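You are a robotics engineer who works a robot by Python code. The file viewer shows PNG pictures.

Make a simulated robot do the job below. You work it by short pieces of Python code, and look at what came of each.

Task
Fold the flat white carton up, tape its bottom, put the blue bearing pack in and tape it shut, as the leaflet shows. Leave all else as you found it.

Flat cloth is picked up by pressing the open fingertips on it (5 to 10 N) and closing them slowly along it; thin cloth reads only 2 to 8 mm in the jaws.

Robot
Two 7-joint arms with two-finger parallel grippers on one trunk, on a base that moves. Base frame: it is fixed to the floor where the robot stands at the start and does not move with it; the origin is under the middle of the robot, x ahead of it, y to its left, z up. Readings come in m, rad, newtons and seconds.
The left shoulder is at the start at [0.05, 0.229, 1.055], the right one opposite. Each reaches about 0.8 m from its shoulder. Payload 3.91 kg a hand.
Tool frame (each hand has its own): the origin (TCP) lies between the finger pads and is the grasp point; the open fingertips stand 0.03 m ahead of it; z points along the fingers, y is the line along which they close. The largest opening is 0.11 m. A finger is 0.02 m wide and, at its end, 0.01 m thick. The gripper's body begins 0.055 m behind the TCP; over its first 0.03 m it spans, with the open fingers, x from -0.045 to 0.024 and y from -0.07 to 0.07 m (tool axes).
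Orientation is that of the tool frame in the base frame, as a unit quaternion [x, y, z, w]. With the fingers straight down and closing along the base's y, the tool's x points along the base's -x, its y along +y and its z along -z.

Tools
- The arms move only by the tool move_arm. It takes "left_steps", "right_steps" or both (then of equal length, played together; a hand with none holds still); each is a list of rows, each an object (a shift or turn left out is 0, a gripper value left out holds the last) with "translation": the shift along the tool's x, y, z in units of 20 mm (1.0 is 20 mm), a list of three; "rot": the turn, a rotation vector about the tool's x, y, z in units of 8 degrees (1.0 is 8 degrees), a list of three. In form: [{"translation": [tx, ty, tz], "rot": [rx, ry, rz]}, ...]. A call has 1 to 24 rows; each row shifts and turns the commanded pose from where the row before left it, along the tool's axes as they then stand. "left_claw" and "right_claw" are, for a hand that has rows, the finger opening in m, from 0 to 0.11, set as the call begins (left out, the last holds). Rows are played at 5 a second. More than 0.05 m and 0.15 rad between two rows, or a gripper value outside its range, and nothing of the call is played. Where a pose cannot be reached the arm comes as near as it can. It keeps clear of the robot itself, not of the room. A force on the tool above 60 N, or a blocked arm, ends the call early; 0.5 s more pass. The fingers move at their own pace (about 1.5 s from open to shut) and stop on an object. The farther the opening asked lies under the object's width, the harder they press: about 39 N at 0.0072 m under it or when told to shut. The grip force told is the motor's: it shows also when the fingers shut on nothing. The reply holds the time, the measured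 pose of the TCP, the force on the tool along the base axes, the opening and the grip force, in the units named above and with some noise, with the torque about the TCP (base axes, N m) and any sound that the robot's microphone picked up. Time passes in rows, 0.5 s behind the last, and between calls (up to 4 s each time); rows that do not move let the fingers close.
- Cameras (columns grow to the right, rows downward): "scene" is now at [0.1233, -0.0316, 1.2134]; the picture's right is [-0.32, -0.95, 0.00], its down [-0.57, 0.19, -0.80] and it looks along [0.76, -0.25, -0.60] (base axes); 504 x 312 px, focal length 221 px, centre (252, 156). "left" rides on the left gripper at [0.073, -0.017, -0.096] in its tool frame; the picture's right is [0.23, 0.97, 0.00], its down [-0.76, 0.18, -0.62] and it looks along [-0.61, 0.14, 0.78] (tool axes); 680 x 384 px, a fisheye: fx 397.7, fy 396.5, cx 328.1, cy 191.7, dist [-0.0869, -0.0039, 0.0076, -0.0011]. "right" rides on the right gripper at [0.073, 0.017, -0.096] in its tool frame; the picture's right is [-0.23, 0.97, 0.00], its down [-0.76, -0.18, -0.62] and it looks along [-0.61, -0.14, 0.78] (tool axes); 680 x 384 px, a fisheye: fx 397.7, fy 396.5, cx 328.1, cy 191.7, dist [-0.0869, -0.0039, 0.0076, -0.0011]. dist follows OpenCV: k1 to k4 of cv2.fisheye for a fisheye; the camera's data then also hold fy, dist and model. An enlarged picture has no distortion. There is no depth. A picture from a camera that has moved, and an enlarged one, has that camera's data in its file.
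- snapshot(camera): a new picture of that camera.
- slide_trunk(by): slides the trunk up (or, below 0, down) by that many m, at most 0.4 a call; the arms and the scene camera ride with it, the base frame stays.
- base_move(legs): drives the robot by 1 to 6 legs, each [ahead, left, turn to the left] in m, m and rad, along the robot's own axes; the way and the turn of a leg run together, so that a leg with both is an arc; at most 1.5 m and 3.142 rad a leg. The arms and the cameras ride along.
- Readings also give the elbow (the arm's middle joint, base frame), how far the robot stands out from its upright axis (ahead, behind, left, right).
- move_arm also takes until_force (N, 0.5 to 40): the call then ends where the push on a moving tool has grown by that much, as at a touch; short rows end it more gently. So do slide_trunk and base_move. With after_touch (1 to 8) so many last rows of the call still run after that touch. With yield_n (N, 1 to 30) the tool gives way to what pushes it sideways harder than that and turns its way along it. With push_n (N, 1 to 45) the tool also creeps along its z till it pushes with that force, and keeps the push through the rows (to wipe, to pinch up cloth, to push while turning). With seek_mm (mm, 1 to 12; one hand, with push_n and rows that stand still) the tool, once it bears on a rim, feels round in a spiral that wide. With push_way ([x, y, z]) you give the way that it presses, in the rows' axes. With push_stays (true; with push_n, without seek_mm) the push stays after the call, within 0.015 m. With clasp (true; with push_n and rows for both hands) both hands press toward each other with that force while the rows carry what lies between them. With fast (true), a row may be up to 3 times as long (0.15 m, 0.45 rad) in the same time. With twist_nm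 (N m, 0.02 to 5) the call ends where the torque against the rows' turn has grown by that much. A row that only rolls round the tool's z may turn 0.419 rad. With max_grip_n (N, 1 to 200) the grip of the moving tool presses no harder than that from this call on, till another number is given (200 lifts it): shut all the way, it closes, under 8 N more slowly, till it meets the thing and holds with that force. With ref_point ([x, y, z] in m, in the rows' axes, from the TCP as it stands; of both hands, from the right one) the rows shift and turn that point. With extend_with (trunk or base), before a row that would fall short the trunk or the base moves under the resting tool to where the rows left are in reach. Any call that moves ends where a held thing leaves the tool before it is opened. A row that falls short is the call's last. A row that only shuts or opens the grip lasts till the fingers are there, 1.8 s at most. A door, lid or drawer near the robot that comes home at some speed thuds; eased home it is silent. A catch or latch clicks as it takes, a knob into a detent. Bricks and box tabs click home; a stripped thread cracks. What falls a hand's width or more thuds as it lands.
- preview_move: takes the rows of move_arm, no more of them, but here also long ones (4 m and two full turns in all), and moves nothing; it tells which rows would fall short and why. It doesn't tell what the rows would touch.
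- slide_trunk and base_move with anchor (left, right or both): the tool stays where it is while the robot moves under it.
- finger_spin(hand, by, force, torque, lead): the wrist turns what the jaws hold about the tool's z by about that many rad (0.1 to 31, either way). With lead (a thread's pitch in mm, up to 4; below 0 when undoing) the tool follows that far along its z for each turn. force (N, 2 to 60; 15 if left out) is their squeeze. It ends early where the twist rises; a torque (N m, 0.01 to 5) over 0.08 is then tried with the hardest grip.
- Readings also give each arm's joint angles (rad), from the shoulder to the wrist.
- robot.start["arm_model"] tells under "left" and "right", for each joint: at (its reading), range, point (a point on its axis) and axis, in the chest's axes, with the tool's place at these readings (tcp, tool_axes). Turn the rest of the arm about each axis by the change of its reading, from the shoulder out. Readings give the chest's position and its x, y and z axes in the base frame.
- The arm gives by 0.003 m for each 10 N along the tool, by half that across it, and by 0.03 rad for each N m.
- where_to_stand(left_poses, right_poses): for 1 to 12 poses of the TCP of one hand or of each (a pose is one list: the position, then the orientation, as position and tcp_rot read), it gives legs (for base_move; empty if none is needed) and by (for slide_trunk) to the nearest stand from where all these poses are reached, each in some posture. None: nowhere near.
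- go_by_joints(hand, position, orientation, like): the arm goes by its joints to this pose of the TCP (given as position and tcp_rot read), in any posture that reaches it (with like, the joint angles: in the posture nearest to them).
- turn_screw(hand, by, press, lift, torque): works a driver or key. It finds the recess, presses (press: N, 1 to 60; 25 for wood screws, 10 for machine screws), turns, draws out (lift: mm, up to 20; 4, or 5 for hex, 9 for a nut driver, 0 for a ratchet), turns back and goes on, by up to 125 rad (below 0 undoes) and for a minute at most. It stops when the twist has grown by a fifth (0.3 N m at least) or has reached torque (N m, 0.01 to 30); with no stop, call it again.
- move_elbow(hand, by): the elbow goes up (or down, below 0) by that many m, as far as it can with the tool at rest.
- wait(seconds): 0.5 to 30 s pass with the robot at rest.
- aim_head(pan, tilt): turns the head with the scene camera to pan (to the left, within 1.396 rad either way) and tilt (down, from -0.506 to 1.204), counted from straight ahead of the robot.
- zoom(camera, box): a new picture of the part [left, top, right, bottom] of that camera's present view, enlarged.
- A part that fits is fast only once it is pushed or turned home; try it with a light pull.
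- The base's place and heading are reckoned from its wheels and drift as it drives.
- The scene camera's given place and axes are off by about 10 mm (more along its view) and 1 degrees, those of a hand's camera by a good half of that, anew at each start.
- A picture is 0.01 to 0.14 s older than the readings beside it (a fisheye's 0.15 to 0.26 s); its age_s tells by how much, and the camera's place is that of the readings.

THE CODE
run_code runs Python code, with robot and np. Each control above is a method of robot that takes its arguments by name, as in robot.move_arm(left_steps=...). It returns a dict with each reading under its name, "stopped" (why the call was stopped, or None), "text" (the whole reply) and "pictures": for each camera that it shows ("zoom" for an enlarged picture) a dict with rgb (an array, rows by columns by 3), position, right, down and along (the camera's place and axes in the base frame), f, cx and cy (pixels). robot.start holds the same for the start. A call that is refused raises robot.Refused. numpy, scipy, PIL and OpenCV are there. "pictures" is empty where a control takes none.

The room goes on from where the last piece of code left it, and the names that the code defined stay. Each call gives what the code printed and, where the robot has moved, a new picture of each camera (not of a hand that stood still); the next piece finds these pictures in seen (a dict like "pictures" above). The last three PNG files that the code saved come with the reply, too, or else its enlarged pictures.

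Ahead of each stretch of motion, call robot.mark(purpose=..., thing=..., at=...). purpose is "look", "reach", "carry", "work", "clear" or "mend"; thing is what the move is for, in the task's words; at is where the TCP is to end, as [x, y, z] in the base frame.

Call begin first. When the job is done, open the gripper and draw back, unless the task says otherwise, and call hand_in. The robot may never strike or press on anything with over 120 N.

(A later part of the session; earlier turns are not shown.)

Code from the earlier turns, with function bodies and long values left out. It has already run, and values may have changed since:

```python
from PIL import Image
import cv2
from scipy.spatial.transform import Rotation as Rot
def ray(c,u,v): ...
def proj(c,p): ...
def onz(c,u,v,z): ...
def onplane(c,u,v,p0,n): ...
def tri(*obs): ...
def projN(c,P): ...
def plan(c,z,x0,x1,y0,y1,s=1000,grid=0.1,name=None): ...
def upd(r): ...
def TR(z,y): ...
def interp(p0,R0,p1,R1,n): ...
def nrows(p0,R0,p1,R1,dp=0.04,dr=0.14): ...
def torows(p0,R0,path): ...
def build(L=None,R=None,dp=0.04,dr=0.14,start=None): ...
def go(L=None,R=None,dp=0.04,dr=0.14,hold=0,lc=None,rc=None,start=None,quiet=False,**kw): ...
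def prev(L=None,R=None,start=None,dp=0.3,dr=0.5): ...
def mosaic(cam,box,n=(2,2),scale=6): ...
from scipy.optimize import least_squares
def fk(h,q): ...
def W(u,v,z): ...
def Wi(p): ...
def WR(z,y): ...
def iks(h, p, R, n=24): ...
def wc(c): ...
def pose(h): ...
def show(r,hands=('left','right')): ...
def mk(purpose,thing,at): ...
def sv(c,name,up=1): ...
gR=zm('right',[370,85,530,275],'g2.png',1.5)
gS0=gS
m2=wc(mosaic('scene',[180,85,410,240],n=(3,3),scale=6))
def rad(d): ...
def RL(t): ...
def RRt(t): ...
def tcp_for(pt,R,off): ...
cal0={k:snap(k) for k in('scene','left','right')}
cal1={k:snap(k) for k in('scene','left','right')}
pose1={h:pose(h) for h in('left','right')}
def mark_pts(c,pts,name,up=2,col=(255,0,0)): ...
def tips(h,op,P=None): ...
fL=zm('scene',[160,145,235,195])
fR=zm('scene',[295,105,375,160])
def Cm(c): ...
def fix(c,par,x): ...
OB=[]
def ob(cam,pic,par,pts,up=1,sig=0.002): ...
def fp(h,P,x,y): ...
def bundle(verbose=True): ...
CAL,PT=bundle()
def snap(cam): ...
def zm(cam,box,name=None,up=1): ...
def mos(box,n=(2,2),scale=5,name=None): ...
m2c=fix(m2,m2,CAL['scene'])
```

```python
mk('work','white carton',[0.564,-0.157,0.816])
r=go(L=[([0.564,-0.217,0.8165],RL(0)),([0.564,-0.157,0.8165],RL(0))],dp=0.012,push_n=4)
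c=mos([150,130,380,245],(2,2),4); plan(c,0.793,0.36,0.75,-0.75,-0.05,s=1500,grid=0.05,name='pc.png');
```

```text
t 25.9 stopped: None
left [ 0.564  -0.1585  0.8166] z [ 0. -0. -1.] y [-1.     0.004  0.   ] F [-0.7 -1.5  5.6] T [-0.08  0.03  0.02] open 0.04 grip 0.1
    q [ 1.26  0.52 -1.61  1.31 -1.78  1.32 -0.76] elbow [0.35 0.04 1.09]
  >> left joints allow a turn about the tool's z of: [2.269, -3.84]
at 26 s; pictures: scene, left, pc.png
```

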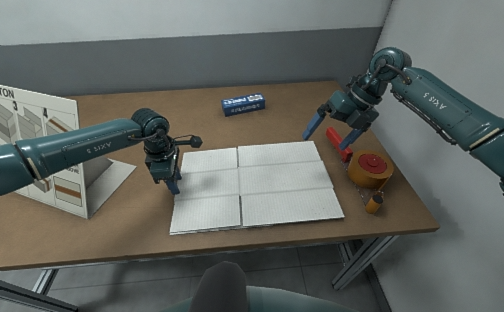

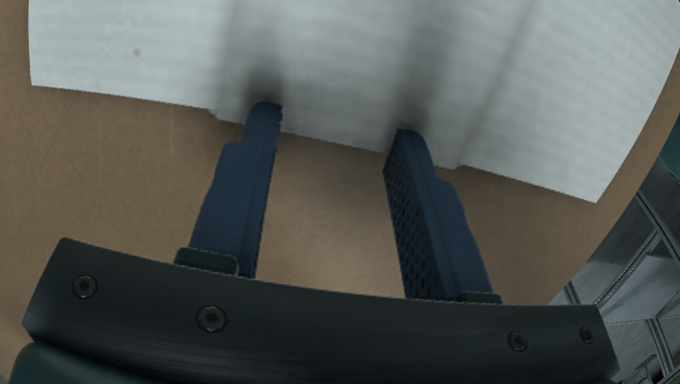

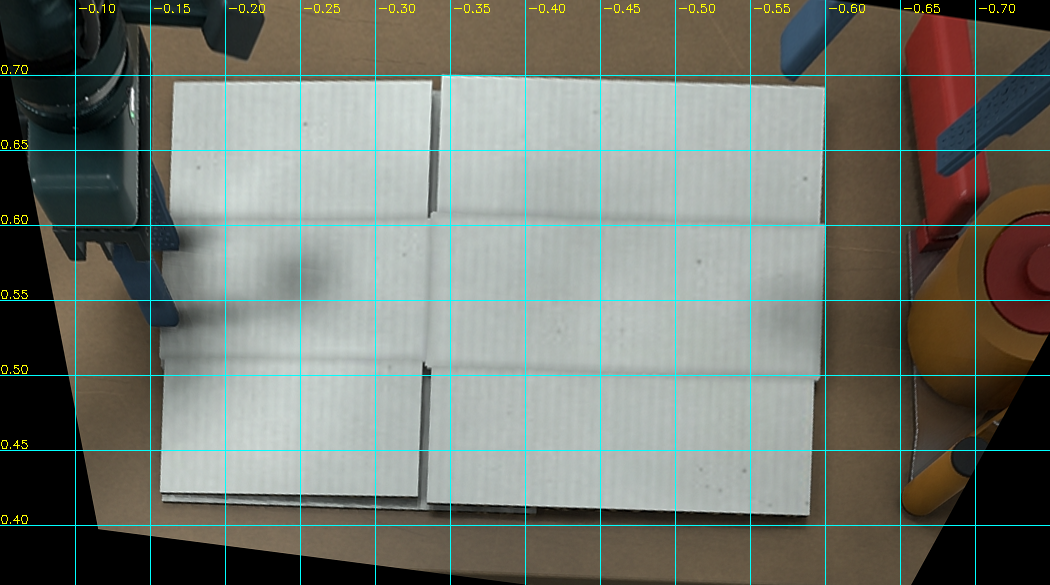

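```python
PADR=[0,0.055,0.029]
mk('reach','white carton',tcp_for([0.55,-0.606,0.787],RRt(25),PADR))
r=go(L=[([0.564,-0.157,0.824],RL(0)),([0.565,-0.140,0.824],RL(0)),([0.565,-0.140,0.816],RL(0))],
     R=[(tcp_for([0.556,-0.61,0.85],RRt(25),PADR),RRt(25)),(tcp_for([0.55,-0.607,0.82],RRt(25),PADR),RRt(25)),(tcp_for([0.55,-0.607,0.797],RRt(25),PADR),RRt(25))],dp=0.016,quiet=True)
r=go(L=[([0.565,-0.140,0.804],RL(0))],R=[(tcp_for([0.55,-0.607,0.789],RRt(25),PADR),RRt(25))],dp=0.0015,until_force=3)
zm('scene',[300,160,380,210]);
```

```text
t 29.4 stopped: stopped in row 7 (left hand): the force on the tool changed by as much as was asked; the commanded pose now lies on the row's line, as far along as the tool got
left [ 0.5653 -0.1396  0.81  ] z [-0.001  0.002 -1.   ] y [-1.    -0.004  0.001] F [0.1 1.4 0.1] T [-0.02  0.   -0.01] open 0.04 grip 0.1
    q [ 1.25  0.56 -1.61  1.3  -1.78  1.3  -0.79] elbow [0.35 0.05 1.08]
right [ 0.55   -0.5683  0.8418] z [-0.005  0.419 -0.908] y [ 0.002 -0.908 -0.419] F [-0.1 -0.4  0. ] T [-0.02 -0.01  0.01] open 0.11 grip 0.1
    q [ 0.8   0.74 -0.84  1.37 -1.73  1.43  0.39] elbow [ 0.27 -0.76  1.01]
  >> left joints allow a turn about the tool's z of: [2.094, -3.84]
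  >> right joints allow a turn about the tool's z of: [2.618, -3.316]
  >> stopped in row 7 (left hand): the force on the tool changed by as much as was asked; the commanded pose now lies on the row's line, as far along as the tool got
at 29 s; pictures: scene, right, left, 100_zoom.png
```

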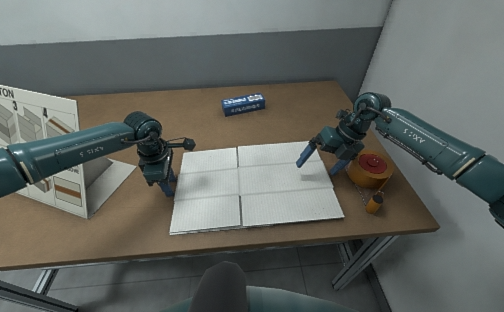

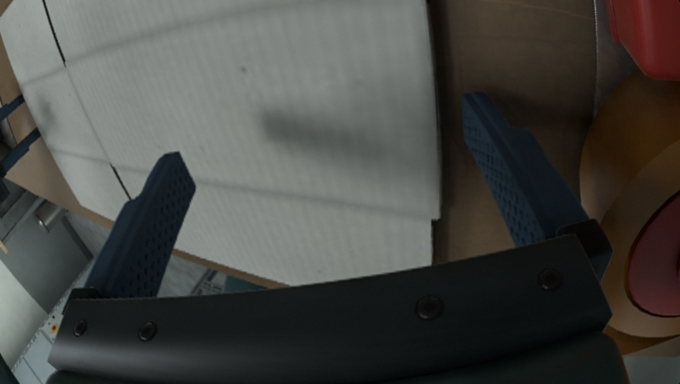

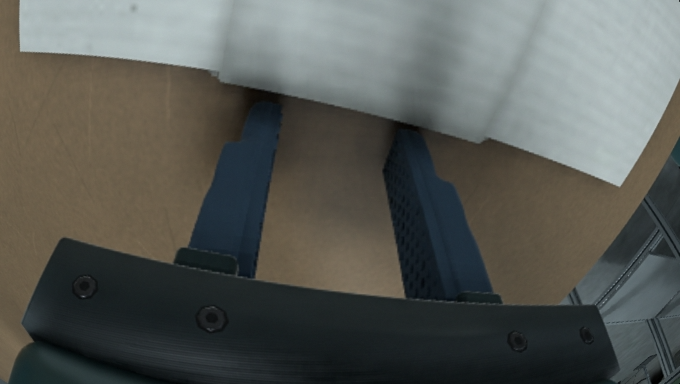

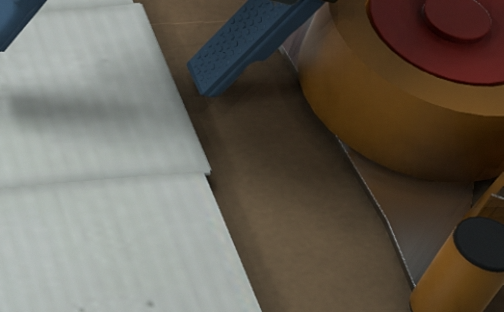

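```python
mk('work','white carton',tcp_for([0.55,-0.585,0.785],RRt(25),PADR))
r=go(R=[(tcp_for([0.55,-0.604,0.785],RRt(25),PADR),RRt(25))],dp=0.004,quiet=True)
r=go(R=[(tcp_for([0.55,-0.578,0.785],RRt(25),PADR),RRt(25))],dp=0.002,until_force=5)
show(r,('left',))
p,R=pose('right'); print(p+R.apply(PADR))
zm('scene',[290,160,370,210]);
```

```text
t 33.0 stopped: stopped in row 12 (right hand): the force on the tool changed by as much as was asked; the commanded pose now lies on the row's line, as far along as the tool got
right [ 0.5497 -0.5488  0.8342] z [ 0.001  0.419 -0.908] y [-0.005 -0.908 -0.419] F [ 0.4 -0.9  0.5] T [-0.07  0.04 -0.02] open 0.11 grip 0.0
    q [ 0.8   0.71 -0.86  1.39 -1.76  1.41  0.44] elbow [ 0.27 -0.75  1.01]
  >> right joints allow a turn about the tool's z of: [2.618, -3.316]
  >> stopped in row 12 (right hand): the force on the tool changed by as much as was asked; the commanded pose now lies on the row's line, as far along as the tool got
t 33.0 stopped: stopped in row 12 (right hand): the force on the tool changed by as much as was asked; the commanded pose now lies on the row's line, as far along as the tool got
left [ 0.5654 -0.1372  0.8103] z [-0.002  0.009 -1.   ] y [-1.    -0.001  0.002] F [ 0.7  1.7 -0.3] T [ 0.06  0.01 -0.08] open 0.04 grip 0.1
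    q [ 1.25  0.56 -1.61  1.3  -1.78  1.31 -0.79] elbow [0.35 0.05 1.09]
  >> right joints allow a turn about the tool's z of: [2.618, -3.316]
  >> stopped in row 12 (right hand): the force on the tool changed by as much as was asked; the commanded pose now lies on the row's line, as far along as the tool got
[ 0.5495 -0.5865  0.7848]
at 33 s; pictures: scene, right, 105_zoom.png
```

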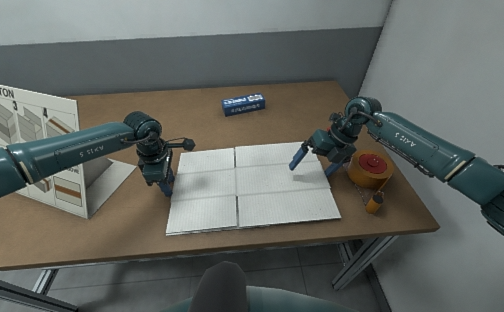

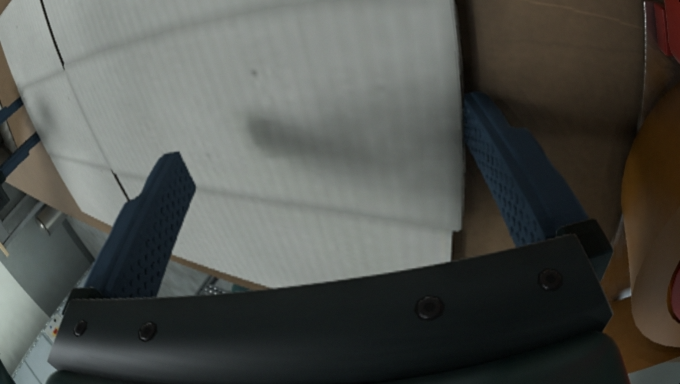

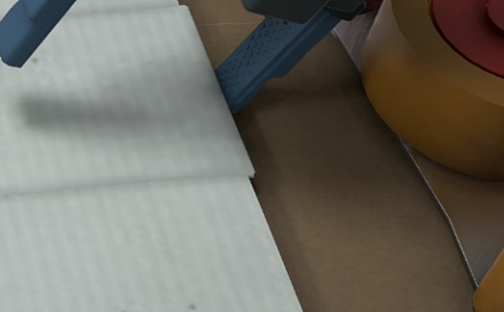

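```python
Wd=0.178; a0=rad(2.2)
pR0,_=pose('right'); pL0,_=pose('left'); padR0=pR0+pose('right')[1].apply(PADR)
def arcR(a,pre=0.003,dv=0): 
    return padR0+np.array([0,Wd*(np.cos(a0)-np.cos(rad(a)))+pre+dv,Wd*(np.sin(rad(a))-np.sin(a0))])
wp=[(tcp_for(arcR(a,pre),RRt(25),PADR),RRt(25)) for a,pre in[(2.2,.0025),(3.5,.003),(6,.003),(9,.003),(13,.003),(17,.003),(21,.003),(25,.003)]]
mk('work','white carton',wp[-1][0])
r=go(R=wp,hold=2); show(r,('left',))
zm('scene',[150,110,370,250]);
```

```text
t 35.1 stopped: None
right [ 0.5475 -0.5339  0.9033] z [ 0.002  0.416 -0.91 ] y [-0.001 -0.91  -0.416] F [-0.4 -6.1  0.4] T [-0.25 -0.   -0.04] open 0.11 grip 0.2
    q [ 0.9   0.72 -0.84  1.5  -1.72  1.53  0.57] elbow [ 0.28 -0.75  1.03]
  >> right joints allow a turn about the tool's z of: [2.443, -3.491]
t 35.1 stopped: None
left [ 0.5658 -0.1342  0.8098] z [-0.002  0.014 -1.   ] y [-1.    -0.001  0.002] F [-0.4  7.   0.7] T [ 0.17 -0.05 -0.12] open 0.04 grip 0.1
    q [ 1.25  0.56 -1.61  1.3  -1.79  1.31 -0.8 ] elbow [0.35 0.05 1.08]
  >> right joints allow a turn about the tool's z of: [2.443, -3.491]
at 35 s; pictures: scene, right, 109_zoom.png
```

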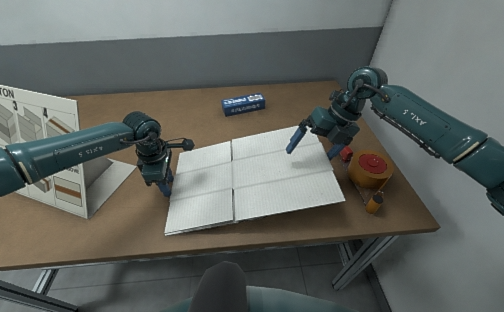

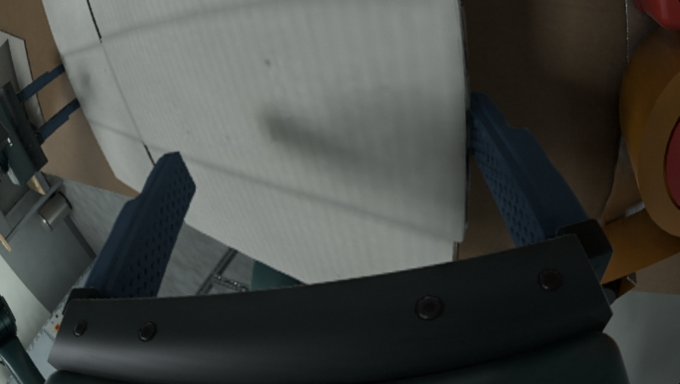

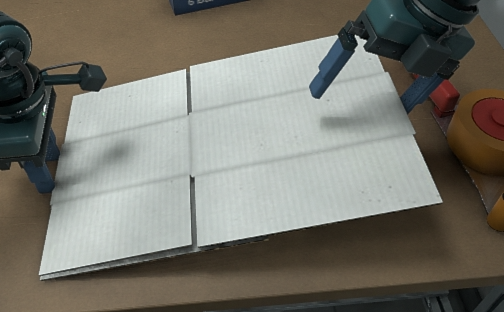

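```python
c1=zm('scene',[160,195,290,245],'a.png',2)
c2=zm('left',[380,60,680,330],'b.png',1)
sv(snap('left'),'c.png',1.5)
```

```text
at 35 s; pictures: a.png, b.png, c.png
```

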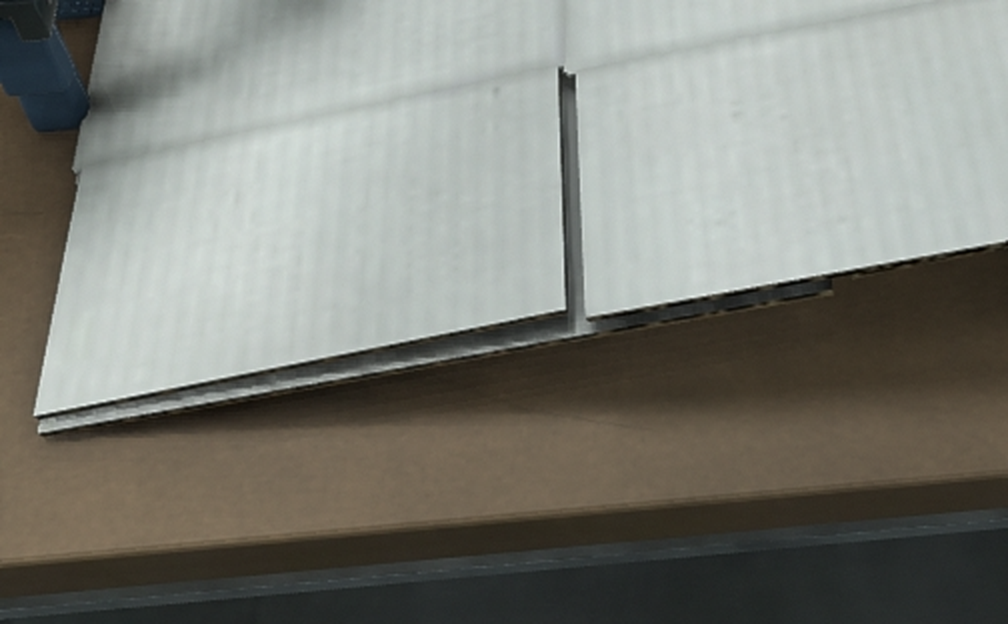

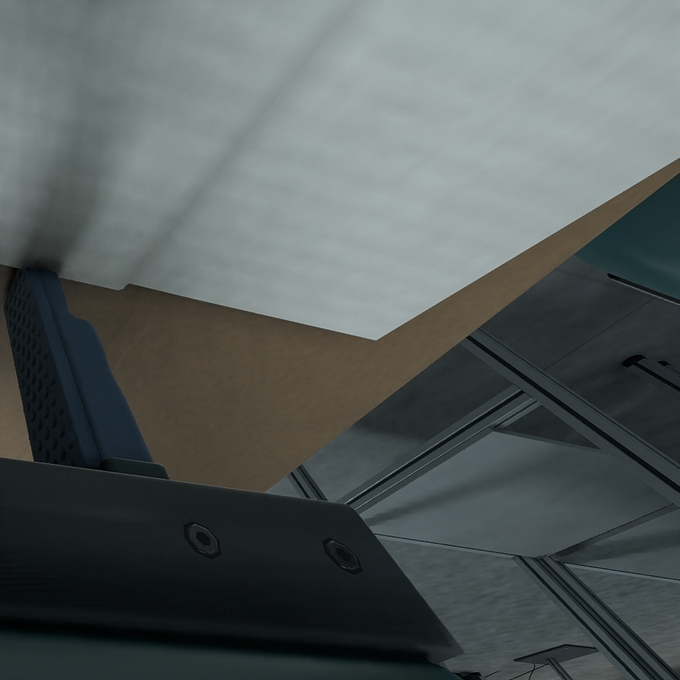

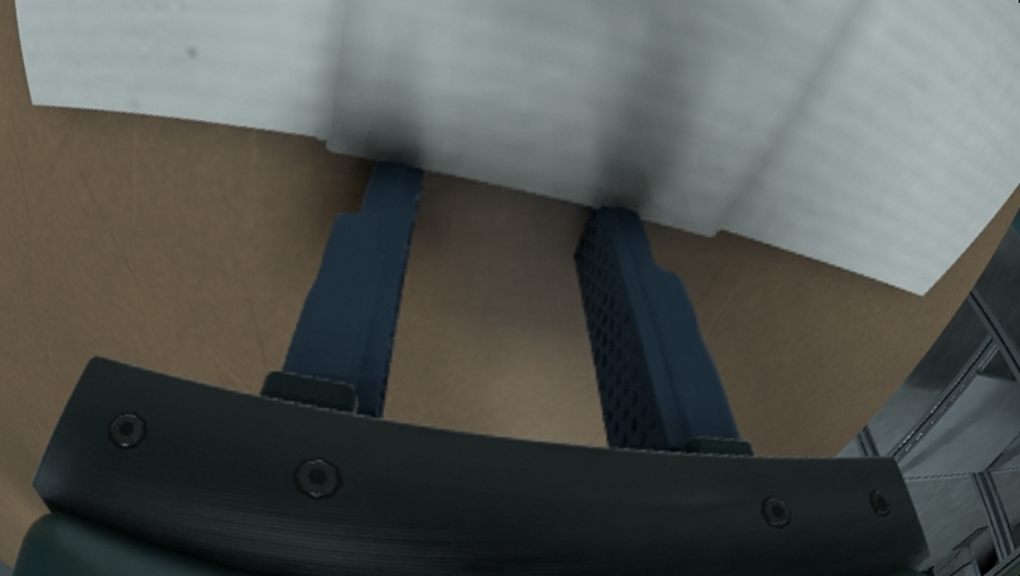

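```python
CP=[0,0.055,0.024]
p,R=pose('right'); c0=p+R.apply(CP); print(c0)
wp=[(tcp_for(c0+[0,dv,dz],RRt(t),CP),RRt(t)) for dv,dz,t in[(.001,.004,21),(.002,.008,17),(.005,.013,15),(.008,.017,15),(.011,.020,15),(.014,.023,15),(.017,.025,15)]]
mk('work','white carton',wp[-1][0])
r=go(R=wp,hold=2); show(r,('left',))
zm('scene',[150,110,370,250]);
```

```text
[ 0.5475 -0.574   0.8586]
t 37.0 stopped: None
right [ 0.5484 -0.5171  0.9238] z [ 0.004  0.241 -0.971] y [-0.009 -0.971 -0.241] F [  0.6 -17.6   4.2] T [-0.78 -0.05 -0.1 ] open 0.1101 grip 0.5
    q [ 1.01  0.66 -0.92  1.55 -1.84  1.65  0.73] elbow [ 0.31 -0.73  1.04]
  >> right joints allow a turn about the tool's z of: [2.443, -3.665]
t 37.0 stopped: None
left [ 0.5658 -0.1308  0.8114] z [-0.001  0.026 -1.   ] y [-1.     0.004  0.001] F [-0.9 14.1  2. ] T [ 0.34 -0.09 -0.39] open 0.0397 grip 0.4
    q [ 1.25  0.56 -1.62  1.3  -1.79  1.31 -0.8 ] elbow [0.35 0.05 1.09]
  >> right joints allow a turn about the tool's z of: [2.443, -3.665]
at 37 s; pictures: scene, right, left, 118_zoom.png
```

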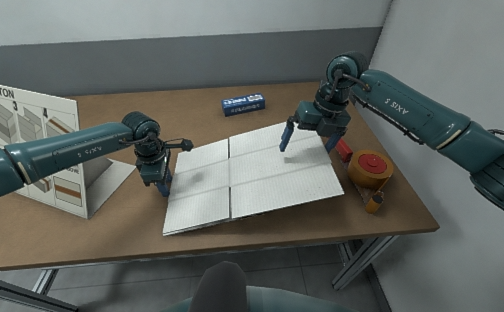

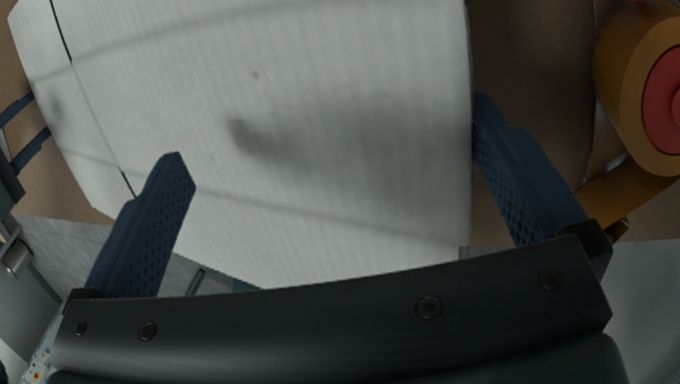

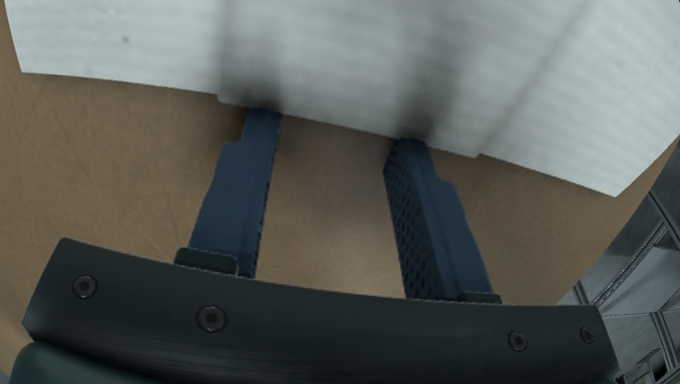

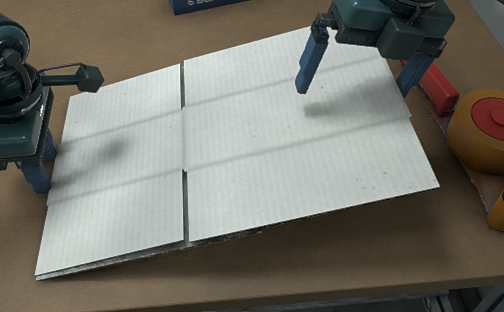

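```python
c3=zm('scene',[160,195,290,245],'a.png',2)
c4=zm('scene',[205,200,275,235],'b.png',2)
# gap along the near edge, on the vertical plane through it
def vplane(c,p0,p1,z0,z1,s=4000,name=None,ext=0.01):
    p0=np.array(p0,float);p1=np.array(p1,float);Ln=np.linalg.norm(p1-p0);e=(p1-p0)/Ln
    a=np.arange(-ext,Ln+ext,1/s); zs=np.arange(z1,z0,-1/s)
    P=np.zeros((len(zs),len(a),3)); P[...,:2]=p0+a[None,:,None]*e; P[...,2]=zs[:,None]
    u,v=projN(c,P); im=cv2.remap(c['rgb'],u.astype(np.float32),v.astype(np.float32),cv2.INTER_CUBIC)
    for z in np.arange(np.ceil(z0*100)/100,z1,0.01):
        i=int((z1-z)*s); cv2.line(im,(0,i),(25,i),(0,255,255),1); cv2.putText(im,'%.2f'%z,(26,i+4),0,0.35,(255,255,0),1)
    if name: Image.fromarray(im).save(name)
    return im
A=vplane(m2c,[0.4255,-0.199],[0.411,-0.48],0.77,0.81)
B=vplane(c1,[0.4255,-0.147],[0.411,-0.428],0.77,0.85)
C=vplane(c3,[0.4255,-0.143],[0.411,-0.424],0.77,0.87)
Image.fromarray(np.vstack([A,B,C])).save('c.png')
```

```text
at 37 s; pictures: a.png, b.png, c.png
```

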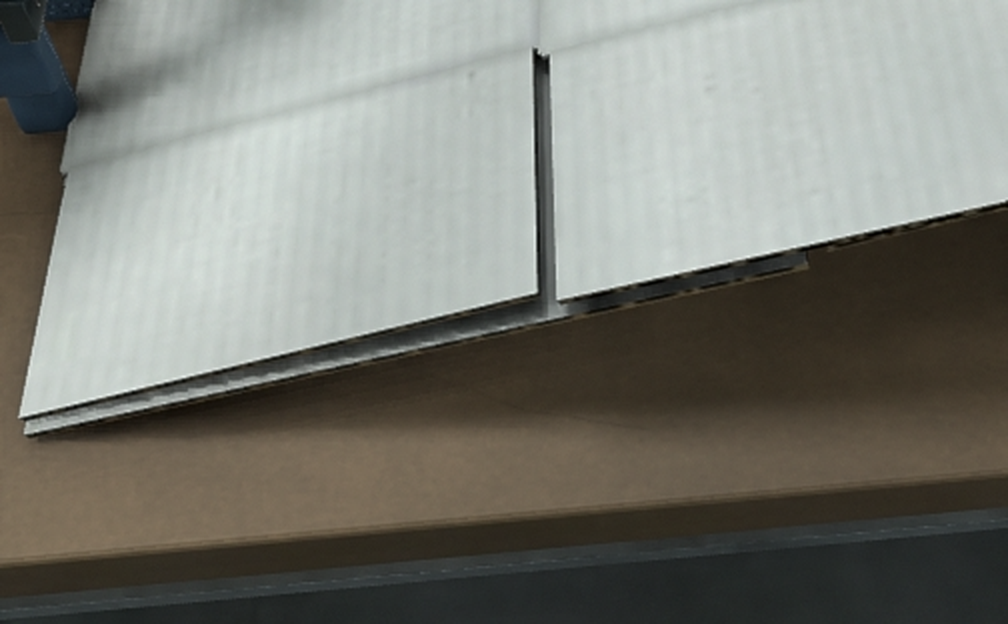

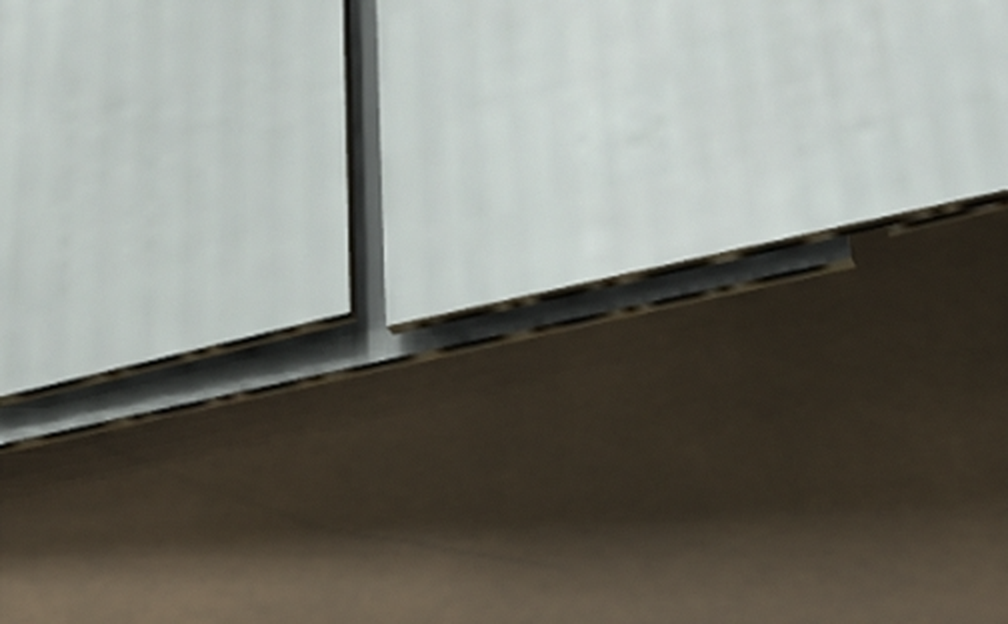

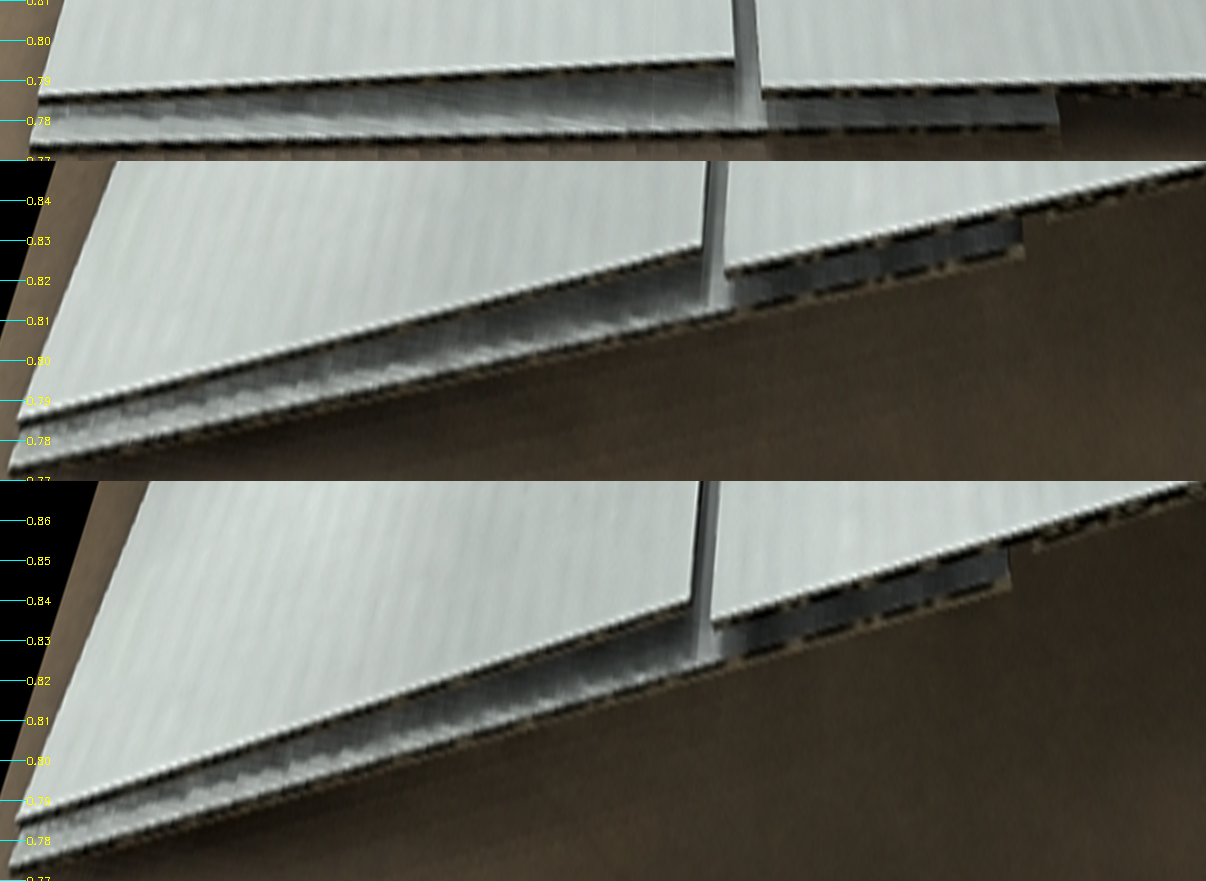

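```python
cmdR=(wp[-1][0]+np.array([0.001,0.0046,-0.0005]),RRt(15))
def flatpad(h,pre):  # pad tip for a flat carton whose right end is h higher
    return padR0+np.array([0,0.44-np.sqrt(0.44**2-h**2)+pre,h])
wpb=[(tcp_for(flatpad(h,pre),RRt(t),PADR),RRt(t)) for h,pre,t in[(.08,.016,18),(.06,.011,22),(.04,.008,25),(.02,.006,25),(.008,.004,25),(.001,.002,25),(.001,-.008,25)]]
wpb+=[(tcp_for([0.48,-0.596,0.7858],RRt(25),PADR),RRt(25))]
mk('mend','white carton',wpb[-1][0])
r=go(R=wpb,start={'right':cmdR},dp=0.025); show(r,('left',))
c=mos([150,130,380,245],(2,2),5); plan(c,0.793,0.36,0.75,-0.75,-0.05,s=1500,grid=0.05,name='pc.png');
cE=zm('scene',[195,205,265,245],'a.png',2)
```

```text
t 39.5 stopped: None
right [ 0.4802 -0.5606  0.8368] z [-0.002  0.436 -0.9  ] y [ 0.007 -0.9   -0.436] F [-0.2  0.3  0.1] T [-0.03  0.01  0.  ] open 0.11 grip 0.1
    q [ 0.64  0.91 -0.83  1.7  -1.71  1.33  0.53] elbow [ 0.22 -0.79  1.02]
  >> right joints allow a turn about the tool's z of: [2.443, -3.491]
t 39.5 stopped: None
left [ 0.5658 -0.138   0.8111] z [-0.001  0.007 -1.   ] y [-1.    -0.004  0.001] F [-0.1  0.1  0.3] T [ 0.03 -0.01 -0.03] open 0.0398 grip 0.1
    q [ 1.25  0.56 -1.61  1.3  -1.78  1.31 -0.79] elbow [0.34 0.05 1.08]
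  >> right joints allow a turn about the tool's z of: [2.443, -3.491]
at 40 s; pictures: scene, right, left, pc.png, a.png
```

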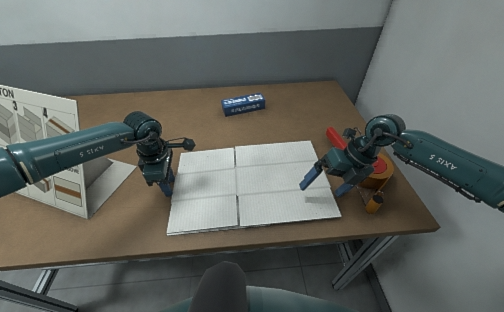

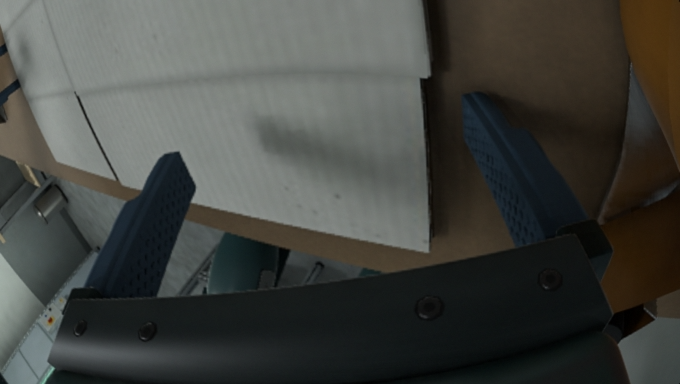

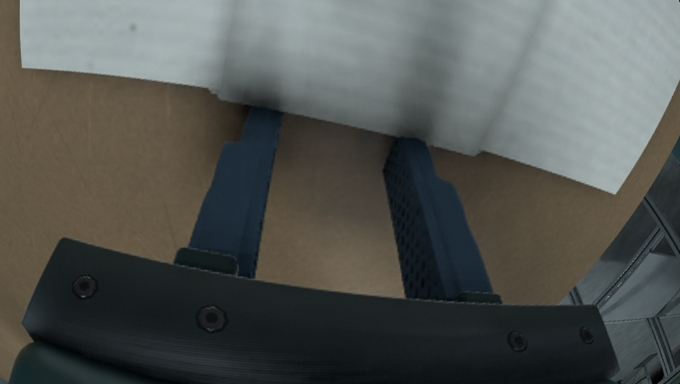

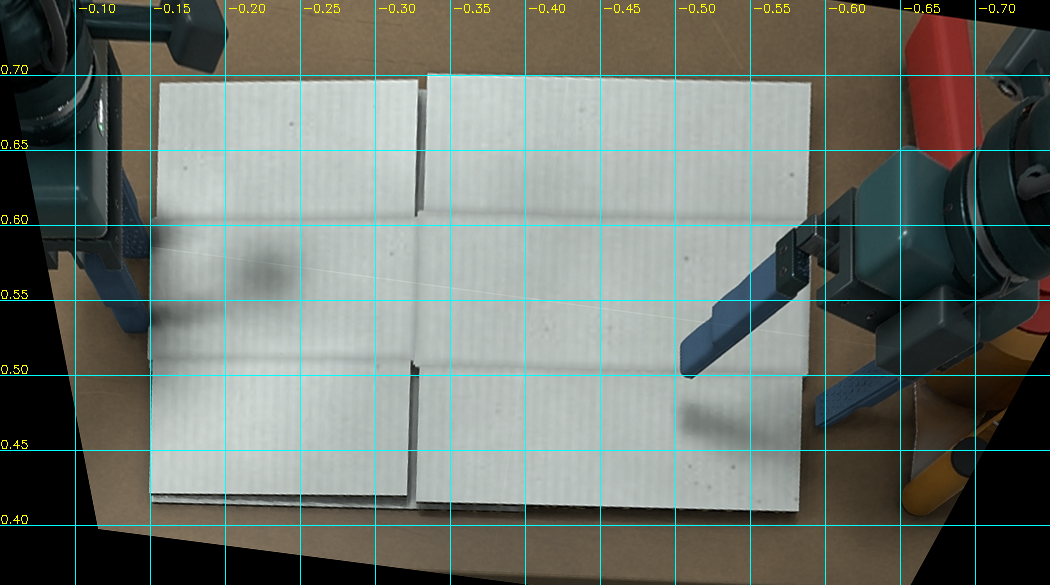

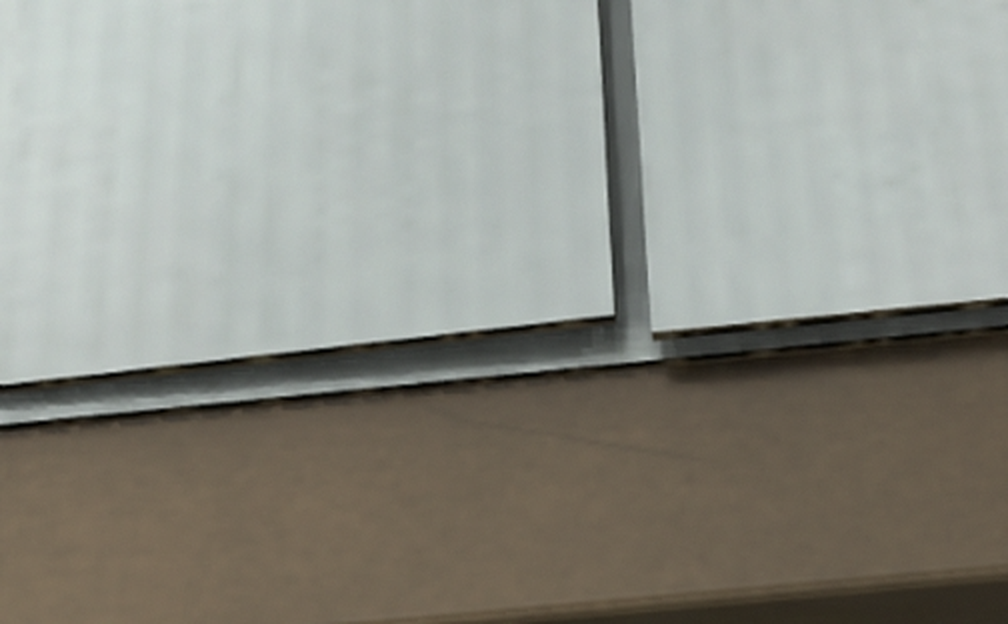

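```python
print('ledge',onz(cE,500/2,370/2,0.783),onz(cE,640/2,357/2,0.783),'top short',onz(cE,612/2,315/2,0.793),'top long',onz(cE,655/2,332/2,0.7935),'table edge',onz(cE,600/2,600/2,0.78))
def RP(t): return TR([np.sin(rad(t)),0,-np.cos(rad(t))],[-np.cos(rad(t)),0,-np.sin(rad(t))])
PIN=[0,-0.064,0.0295]
Lw=[([0.555,-0.135,0.86],RL(0)),(tcp_for([0.44,-0.26,0.875],RP(22),PIN),RP(22)),(tcp_for([0.41,-0.305,0.84],RP(25),PIN),RP(25)),(tcp_for([0.412,-0.305,0.80],RP(25),PIN),RP(25))]
prev(L=Lw)
mk('reach','white carton',Lw[-1][0])
r=go(L=Lw,lc=0.11,dp=0.03)
cl=zm('left',[100,30,300,230])
```

```text
ledge [ 0.4174 -0.3007  0.783 ] [ 0.4167 -0.3248  0.783 ] top short [ 0.42   -0.3209  0.793 ] top long [ 0.4157 -0.3279  0.7935] table edge [ 0.3769 -0.3148  0.78  ]
every row is in reach
t 43.0 stopped: None
left [ 0.3413 -0.304   0.7991] z [ 0.42  -0.001 -0.908] y [-0.908 -0.003 -0.42 ] F [-0.7  1.1 -0.1] T [ 0.01  0.02 -0.03] open 0.11 grip 0.0
    q [ 1.07  0.32 -1.9   2.11 -2.64  1.59  0.37] elbow [ 0.35 -0.02  1.02]
  >> left joints allow a turn about the tool's z of: [4.189, -2.967]
at 43 s; pictures: scene, left, 136_zoom.png
```

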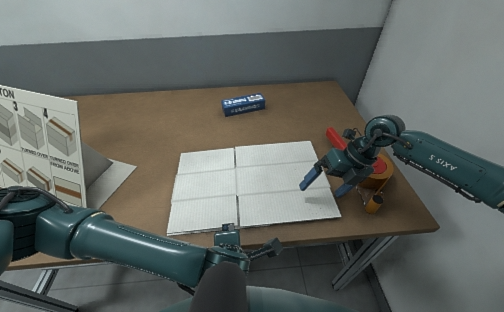

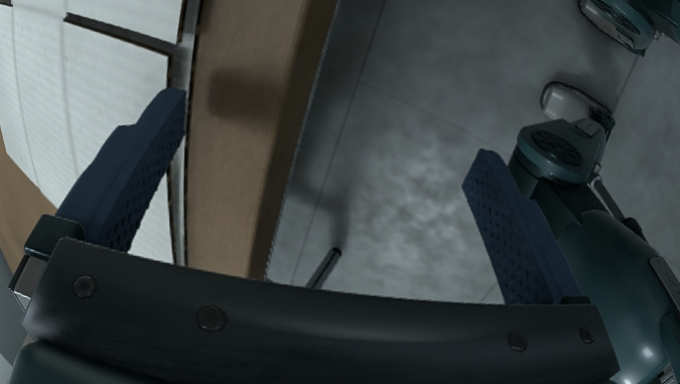

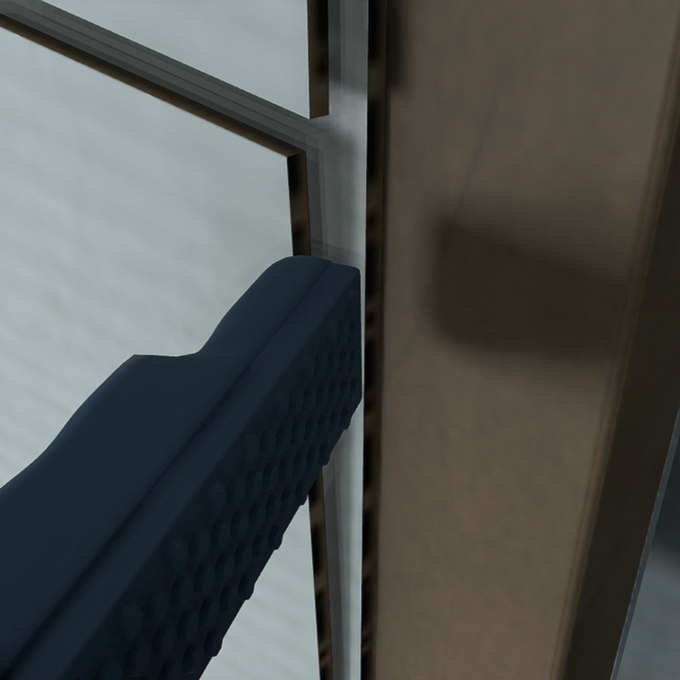

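```python
print('top short corner',tri((cl,288,156),(cE,612/2,315/2)))
print('top long corner',tri((cl,311,119),(cE,653/2,332/2)))
for n,(a,b,z) in dict(ledge_top=(367,200,.783),ledge_bot=(386,200,.780),ts_top=(291,200,.793),ts_bot=(308,200,.790),edge=(600,480,.78)).items(): print(n,onz(cl,a,b,z))
p,R=pose('left')
for n,(a,b) in dict(pad=(360,268),bound=(330,260),outer=(290,257),outer2=(250,285),step=(198,352),step2=(134,355)).items():
    q=onplane(cl,a,b,p+R.apply([0.009,0,0]),R.apply([1,0,0])); print(n,R.inv().apply(q-p),q)
```

```text
top short corner (array([ 0.4182, -0.3196,  0.7932]), [0.0019, 0.0019])
top long corner (array([ 0.4134, -0.3262,  0.7944]), [0.0022, 0.0022])
ledge_top [ 0.413  -0.3119  0.783 ]
ledge_bot [ 0.4123 -0.3114  0.78  ]
ts_top [ 0.4163 -0.3131  0.793 ]
ts_bot [ 0.4164 -0.3123  0.79  ]
edge [ 0.3735 -0.283   0.78  ]
pad [ 0.009  -0.0528  0.0227] [ 0.3989 -0.3129  0.8007]
bound [ 0.009  -0.0564  0.0232] [ 0.4023 -0.3129  0.8017]
outer [ 0.009  -0.0605  0.0219] [ 0.4055 -0.3129  0.8046]
outer2 [ 0.009  -0.0619  0.0135] [ 0.4032 -0.3129  0.8129]
step [ 0.009  -0.0613 -0.0018] [ 0.3962 -0.3129  0.8265]
step2 [ 0.009  -0.0661 -0.0044] [ 0.3995 -0.3129  0.8308]
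at 43 s; pictures: none, as the robot has not moved
```

```python
def rawsnap(cam): return wc(robot.snapshot(camera=cam)['pictures'][cam])
def rawzm(cam,box): return wc(robot.zoom(camera=cam,box=[float(b) for b in box])['pictures']['zoom'])
pl=rawsnap('left'); ps=rawsnap('scene'); zl=rawzm('left',[100,30,300,230]); zs=rawzm('scene',[195,205,265,245]); zl2=rawzm('left',[400,100,560,260])
P=pose('left')
ob('left',zl,pl,{fp('left',P,.0092,-.055):(360,268),fp('left',P,-.0092,-.055):(361,403),'k1':(288,156),'k2':(311,119)},sig=0.002)
ob('scene',zs,ps,dict(k1=(612,315),k2=(653,332)),up=2,sig=0.001)
sv(zl2,'a.png');sv(zs,'b.png',2)
```

```text
at 43 s; pictures: a.png, b.png
```

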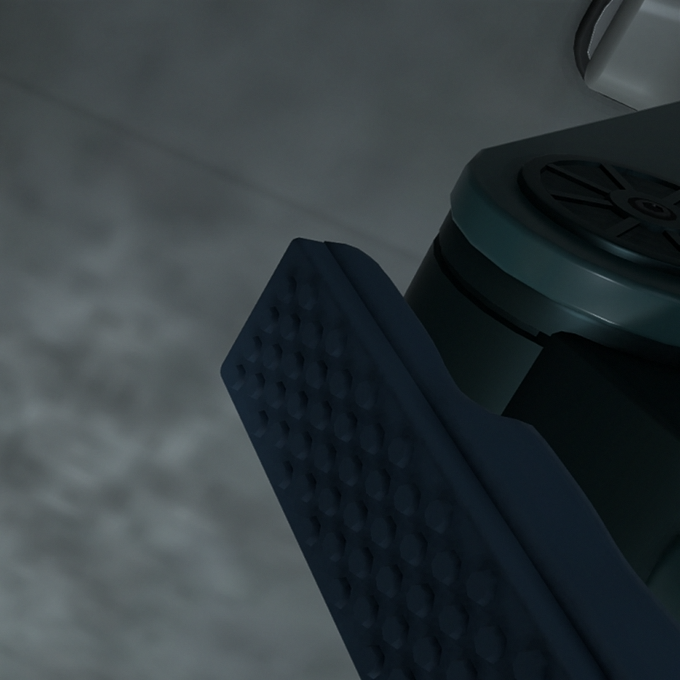

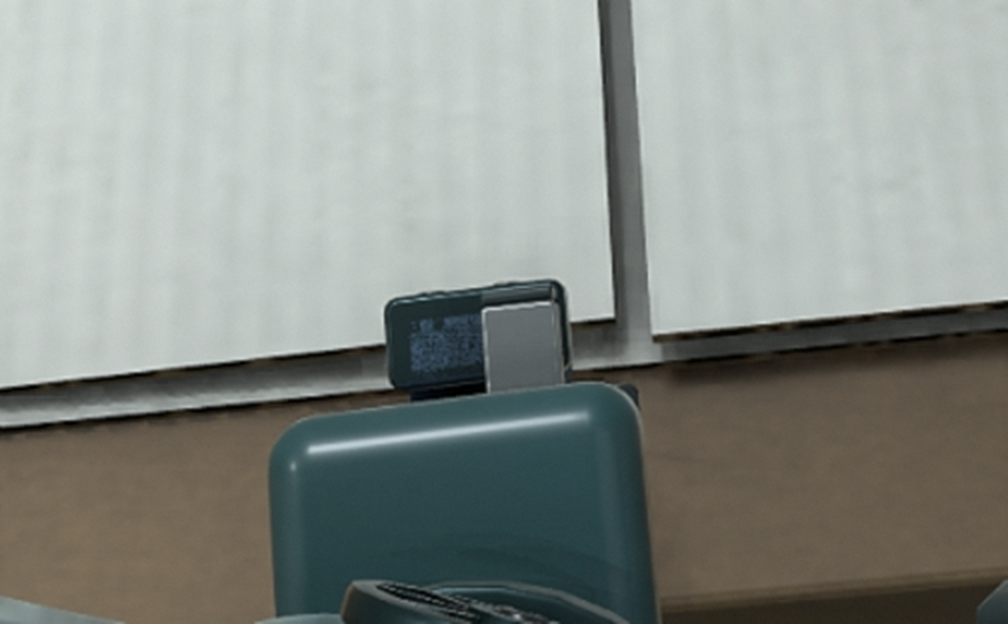

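```python
OB=OB[:-2]
ob('scene',zs,ps,dict(k1=(612,318),k2=(653,335)),up=2,sig=0.001)
ob('left',zl2,pl,{fp('left',P,.0092,.055):(296,236),fp('left',P,-.0092,.055):(219,372)},sig=0.002)
CAL,PT=bundle()
print(PT['k1'],PT['k2'],PT['lfB'],PT['tNR'],PT['hub'],PT['bt'])
cl=fix(zl,pl,CAL['left'])
for n,(a,b,z) in dict(ledge_top=(367,200,.783),ledge_bot=(386,200,.780),ts_top=(291,200,.793),ts_bot=(308,200,.790),edge=(600,480,.78)).items(): print(n,onz(cl,a,b,z))
p,R=pose('left')
for n,(a,b) in dict(pad=(360,268),bound=(330,260),outer=(290,257),outer2=(250,285),step=(198,352),step2=(134,355)).items():
    q=onplane(cl,a,b,p+R.apply([0.009,0,0]),R.apply([1,0,0])); print(n,R.inv().apply(q-p),q)
```

```text
scene NL [1.  0.4] | scene FL [-0.4 -0.5] | scene NR [ 0. -0.] | scene sNr [-0.5 -0.3] | scene rN [0.1 0.1] | scene rF [-0.1 -0.1] | scene CF [-0.   0.2] | scene hub [-0.9 -0.3] | scene AF [1.9 0.7] | scene s1 [0.3 0.1] | scene s2 [0.2 0.1] | scene s3 [-0.1  0.1] | scene AN [0.1 0.4] | scene tNR [0.2 0.7] | scene lfN [ 0.1 -2.1] | scene lfB [ 1.3 -2.1] | scene bt [0.  0.1] | scene bi [-0.  -0.5] | left FL [ 0.2 -0.1] | left NL [-0.1  1.6] | left AF [-0.2  0.4] | left s1 [-0.   0.1] | right NR [-0. -0.] | right sNr [2.8 0.5] | right rN [-0.2 -0.1] | right rF [0.1 0. ] | right hub [0.4 0.2] | right s2 [-0.1 -0.1] | right s3 [0.2 0.1] | right NL [ 0.6 -1.7] | right tNR [-0.3 -0.2] | right lfN [0.5 0.4] | right lfB [-0.8  0.2] | left NL [-0.6  0.8] | left AN [-0.2  4.9] | left lfN [ 0.4 -0.6] | left lfB [ 1.  -2.3] | right hub [-0.  -0.4] | right bt [0.  0.1] | right bi [-0.  -0.4] | right CF [0.  0.2] | right s3 [0.1 0.1] | right tNR [0.2 7.4] | scene tip [-0.8 -0.5] | scene tip [2.1 0. ] | scene tip [-1.1 -3.9] | right tip [-0.5  0.1] | right tip [ 0.2 -0.5] | right tip [-3.4  2.2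] | right tip [-4.2 -1.7] | left tip [-0.6  2.6] | left tip [-0.   0.1] | left tip [ 0.1 -1.2] | left k1 [-0. -0.] | left k2 [-0.1 -0.1] | scene k1 [-0.  0.] | scene k2 [-0.3  0.4] | left tip [-0.1  0.2] | left tip [ 0.3 -0.7] | 
[[-0.0046  0.0074  0.0215 -0.0073  0.0077  0.015 ]
 [-0.0082  0.002   0.0099 -0.0039 -0.0042  0.0047]
 [ 0.0026  0.0047 -0.0124  0.0026 -0.0012 -0.0008]] 0.03037033664421646
[ 0.4195 -0.3209  0.7895] [ 0.4147 -0.3273  0.7906] [ 0.6631 -0.0186  0.7767] [ 0.3571 -0.8173  0.7786] [ 0.5345 -0.711   0.8379] [ 0.437  -0.6912  0.8345]
ledge_top [ 0.4128 -0.316   0.783 ]
ledge_bot [ 0.4122 -0.3155  0.78  ]
ts_top [ 0.416  -0.3172  0.793 ]
ts_bot [ 0.4162 -0.3164  0.79  ]
edge [ 0.374  -0.2873  0.78  ]
pad [ 0.009  -0.0552  0.031 ] [ 0.4044 -0.3129  0.7942]
bound [ 0.009  -0.059   0.0315] [ 0.4081 -0.3129  0.7953]
outer [ 0.009  -0.0633  0.0302] [ 0.4115 -0.3129  0.7983]
outer2 [ 0.009  -0.0648  0.0213] [ 0.4091 -0.3129  0.807 ]
step [ 0.009  -0.0642  0.0052] [ 0.4018 -0.3129  0.8213]
step2 [ 0.009  -0.0693  0.0025] [ 0.4053 -0.3129  0.8259]
at 43 s; pictures: none, as the robot has not moved
```

```python
mk('work','white carton',tcp_for([0.422,-0.305,0.786],RP(25),PIN))
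r=go(L=[(tcp_for([0.412,-0.305,0.7905],RP(25),PIN),RP(25)),(tcp_for([0.4205,-0.305,0.7905],RP(25),PIN),RP(25))],dp=0.003,quiet=True)
p,R=pose('left'); print(p+R.apply(PIN))
r=go(L=[(tcp_for([0.4235,-0.305,0.7825],RP(25),PIN),RP(25))],dp=0.001,until_force=3)
p,R=pose('left'); print(p+R.apply(PIN))
cl=zm('left',[120,40,240,160])
```

```text
[ 0.4201 -0.3062  0.792 ]
t 47.0 stopped: stopped in row 10 (left hand): the force on the tool changed by as much as was asked; the commanded pose now lies on the row's line, as far along as the tool got
left [ 0.3523 -0.3044  0.784 ] z [ 0.43  -0.    -0.903] y [-0.903  0.005 -0.43 ] F [-0.9  0.3  0.7] T [ 0.03 -0.12  0.03] open 0.11 grip 0.0
    q [ 1.06  0.32 -1.91  2.05 -2.66  1.55  0.35] elbow [ 0.35 -0.02  1.02]
  >> left joints allow a turn about the tool's z of: [4.014, -2.967]
  >> stopped in row 10 (left hand): the force on the tool changed by as much as was asked; the commanded pose now lies on the row's line, as far along as the tool got
[ 0.4228 -0.3047  0.7849]
at 47 s; pictures: scene, left, 146_zoom.png
```

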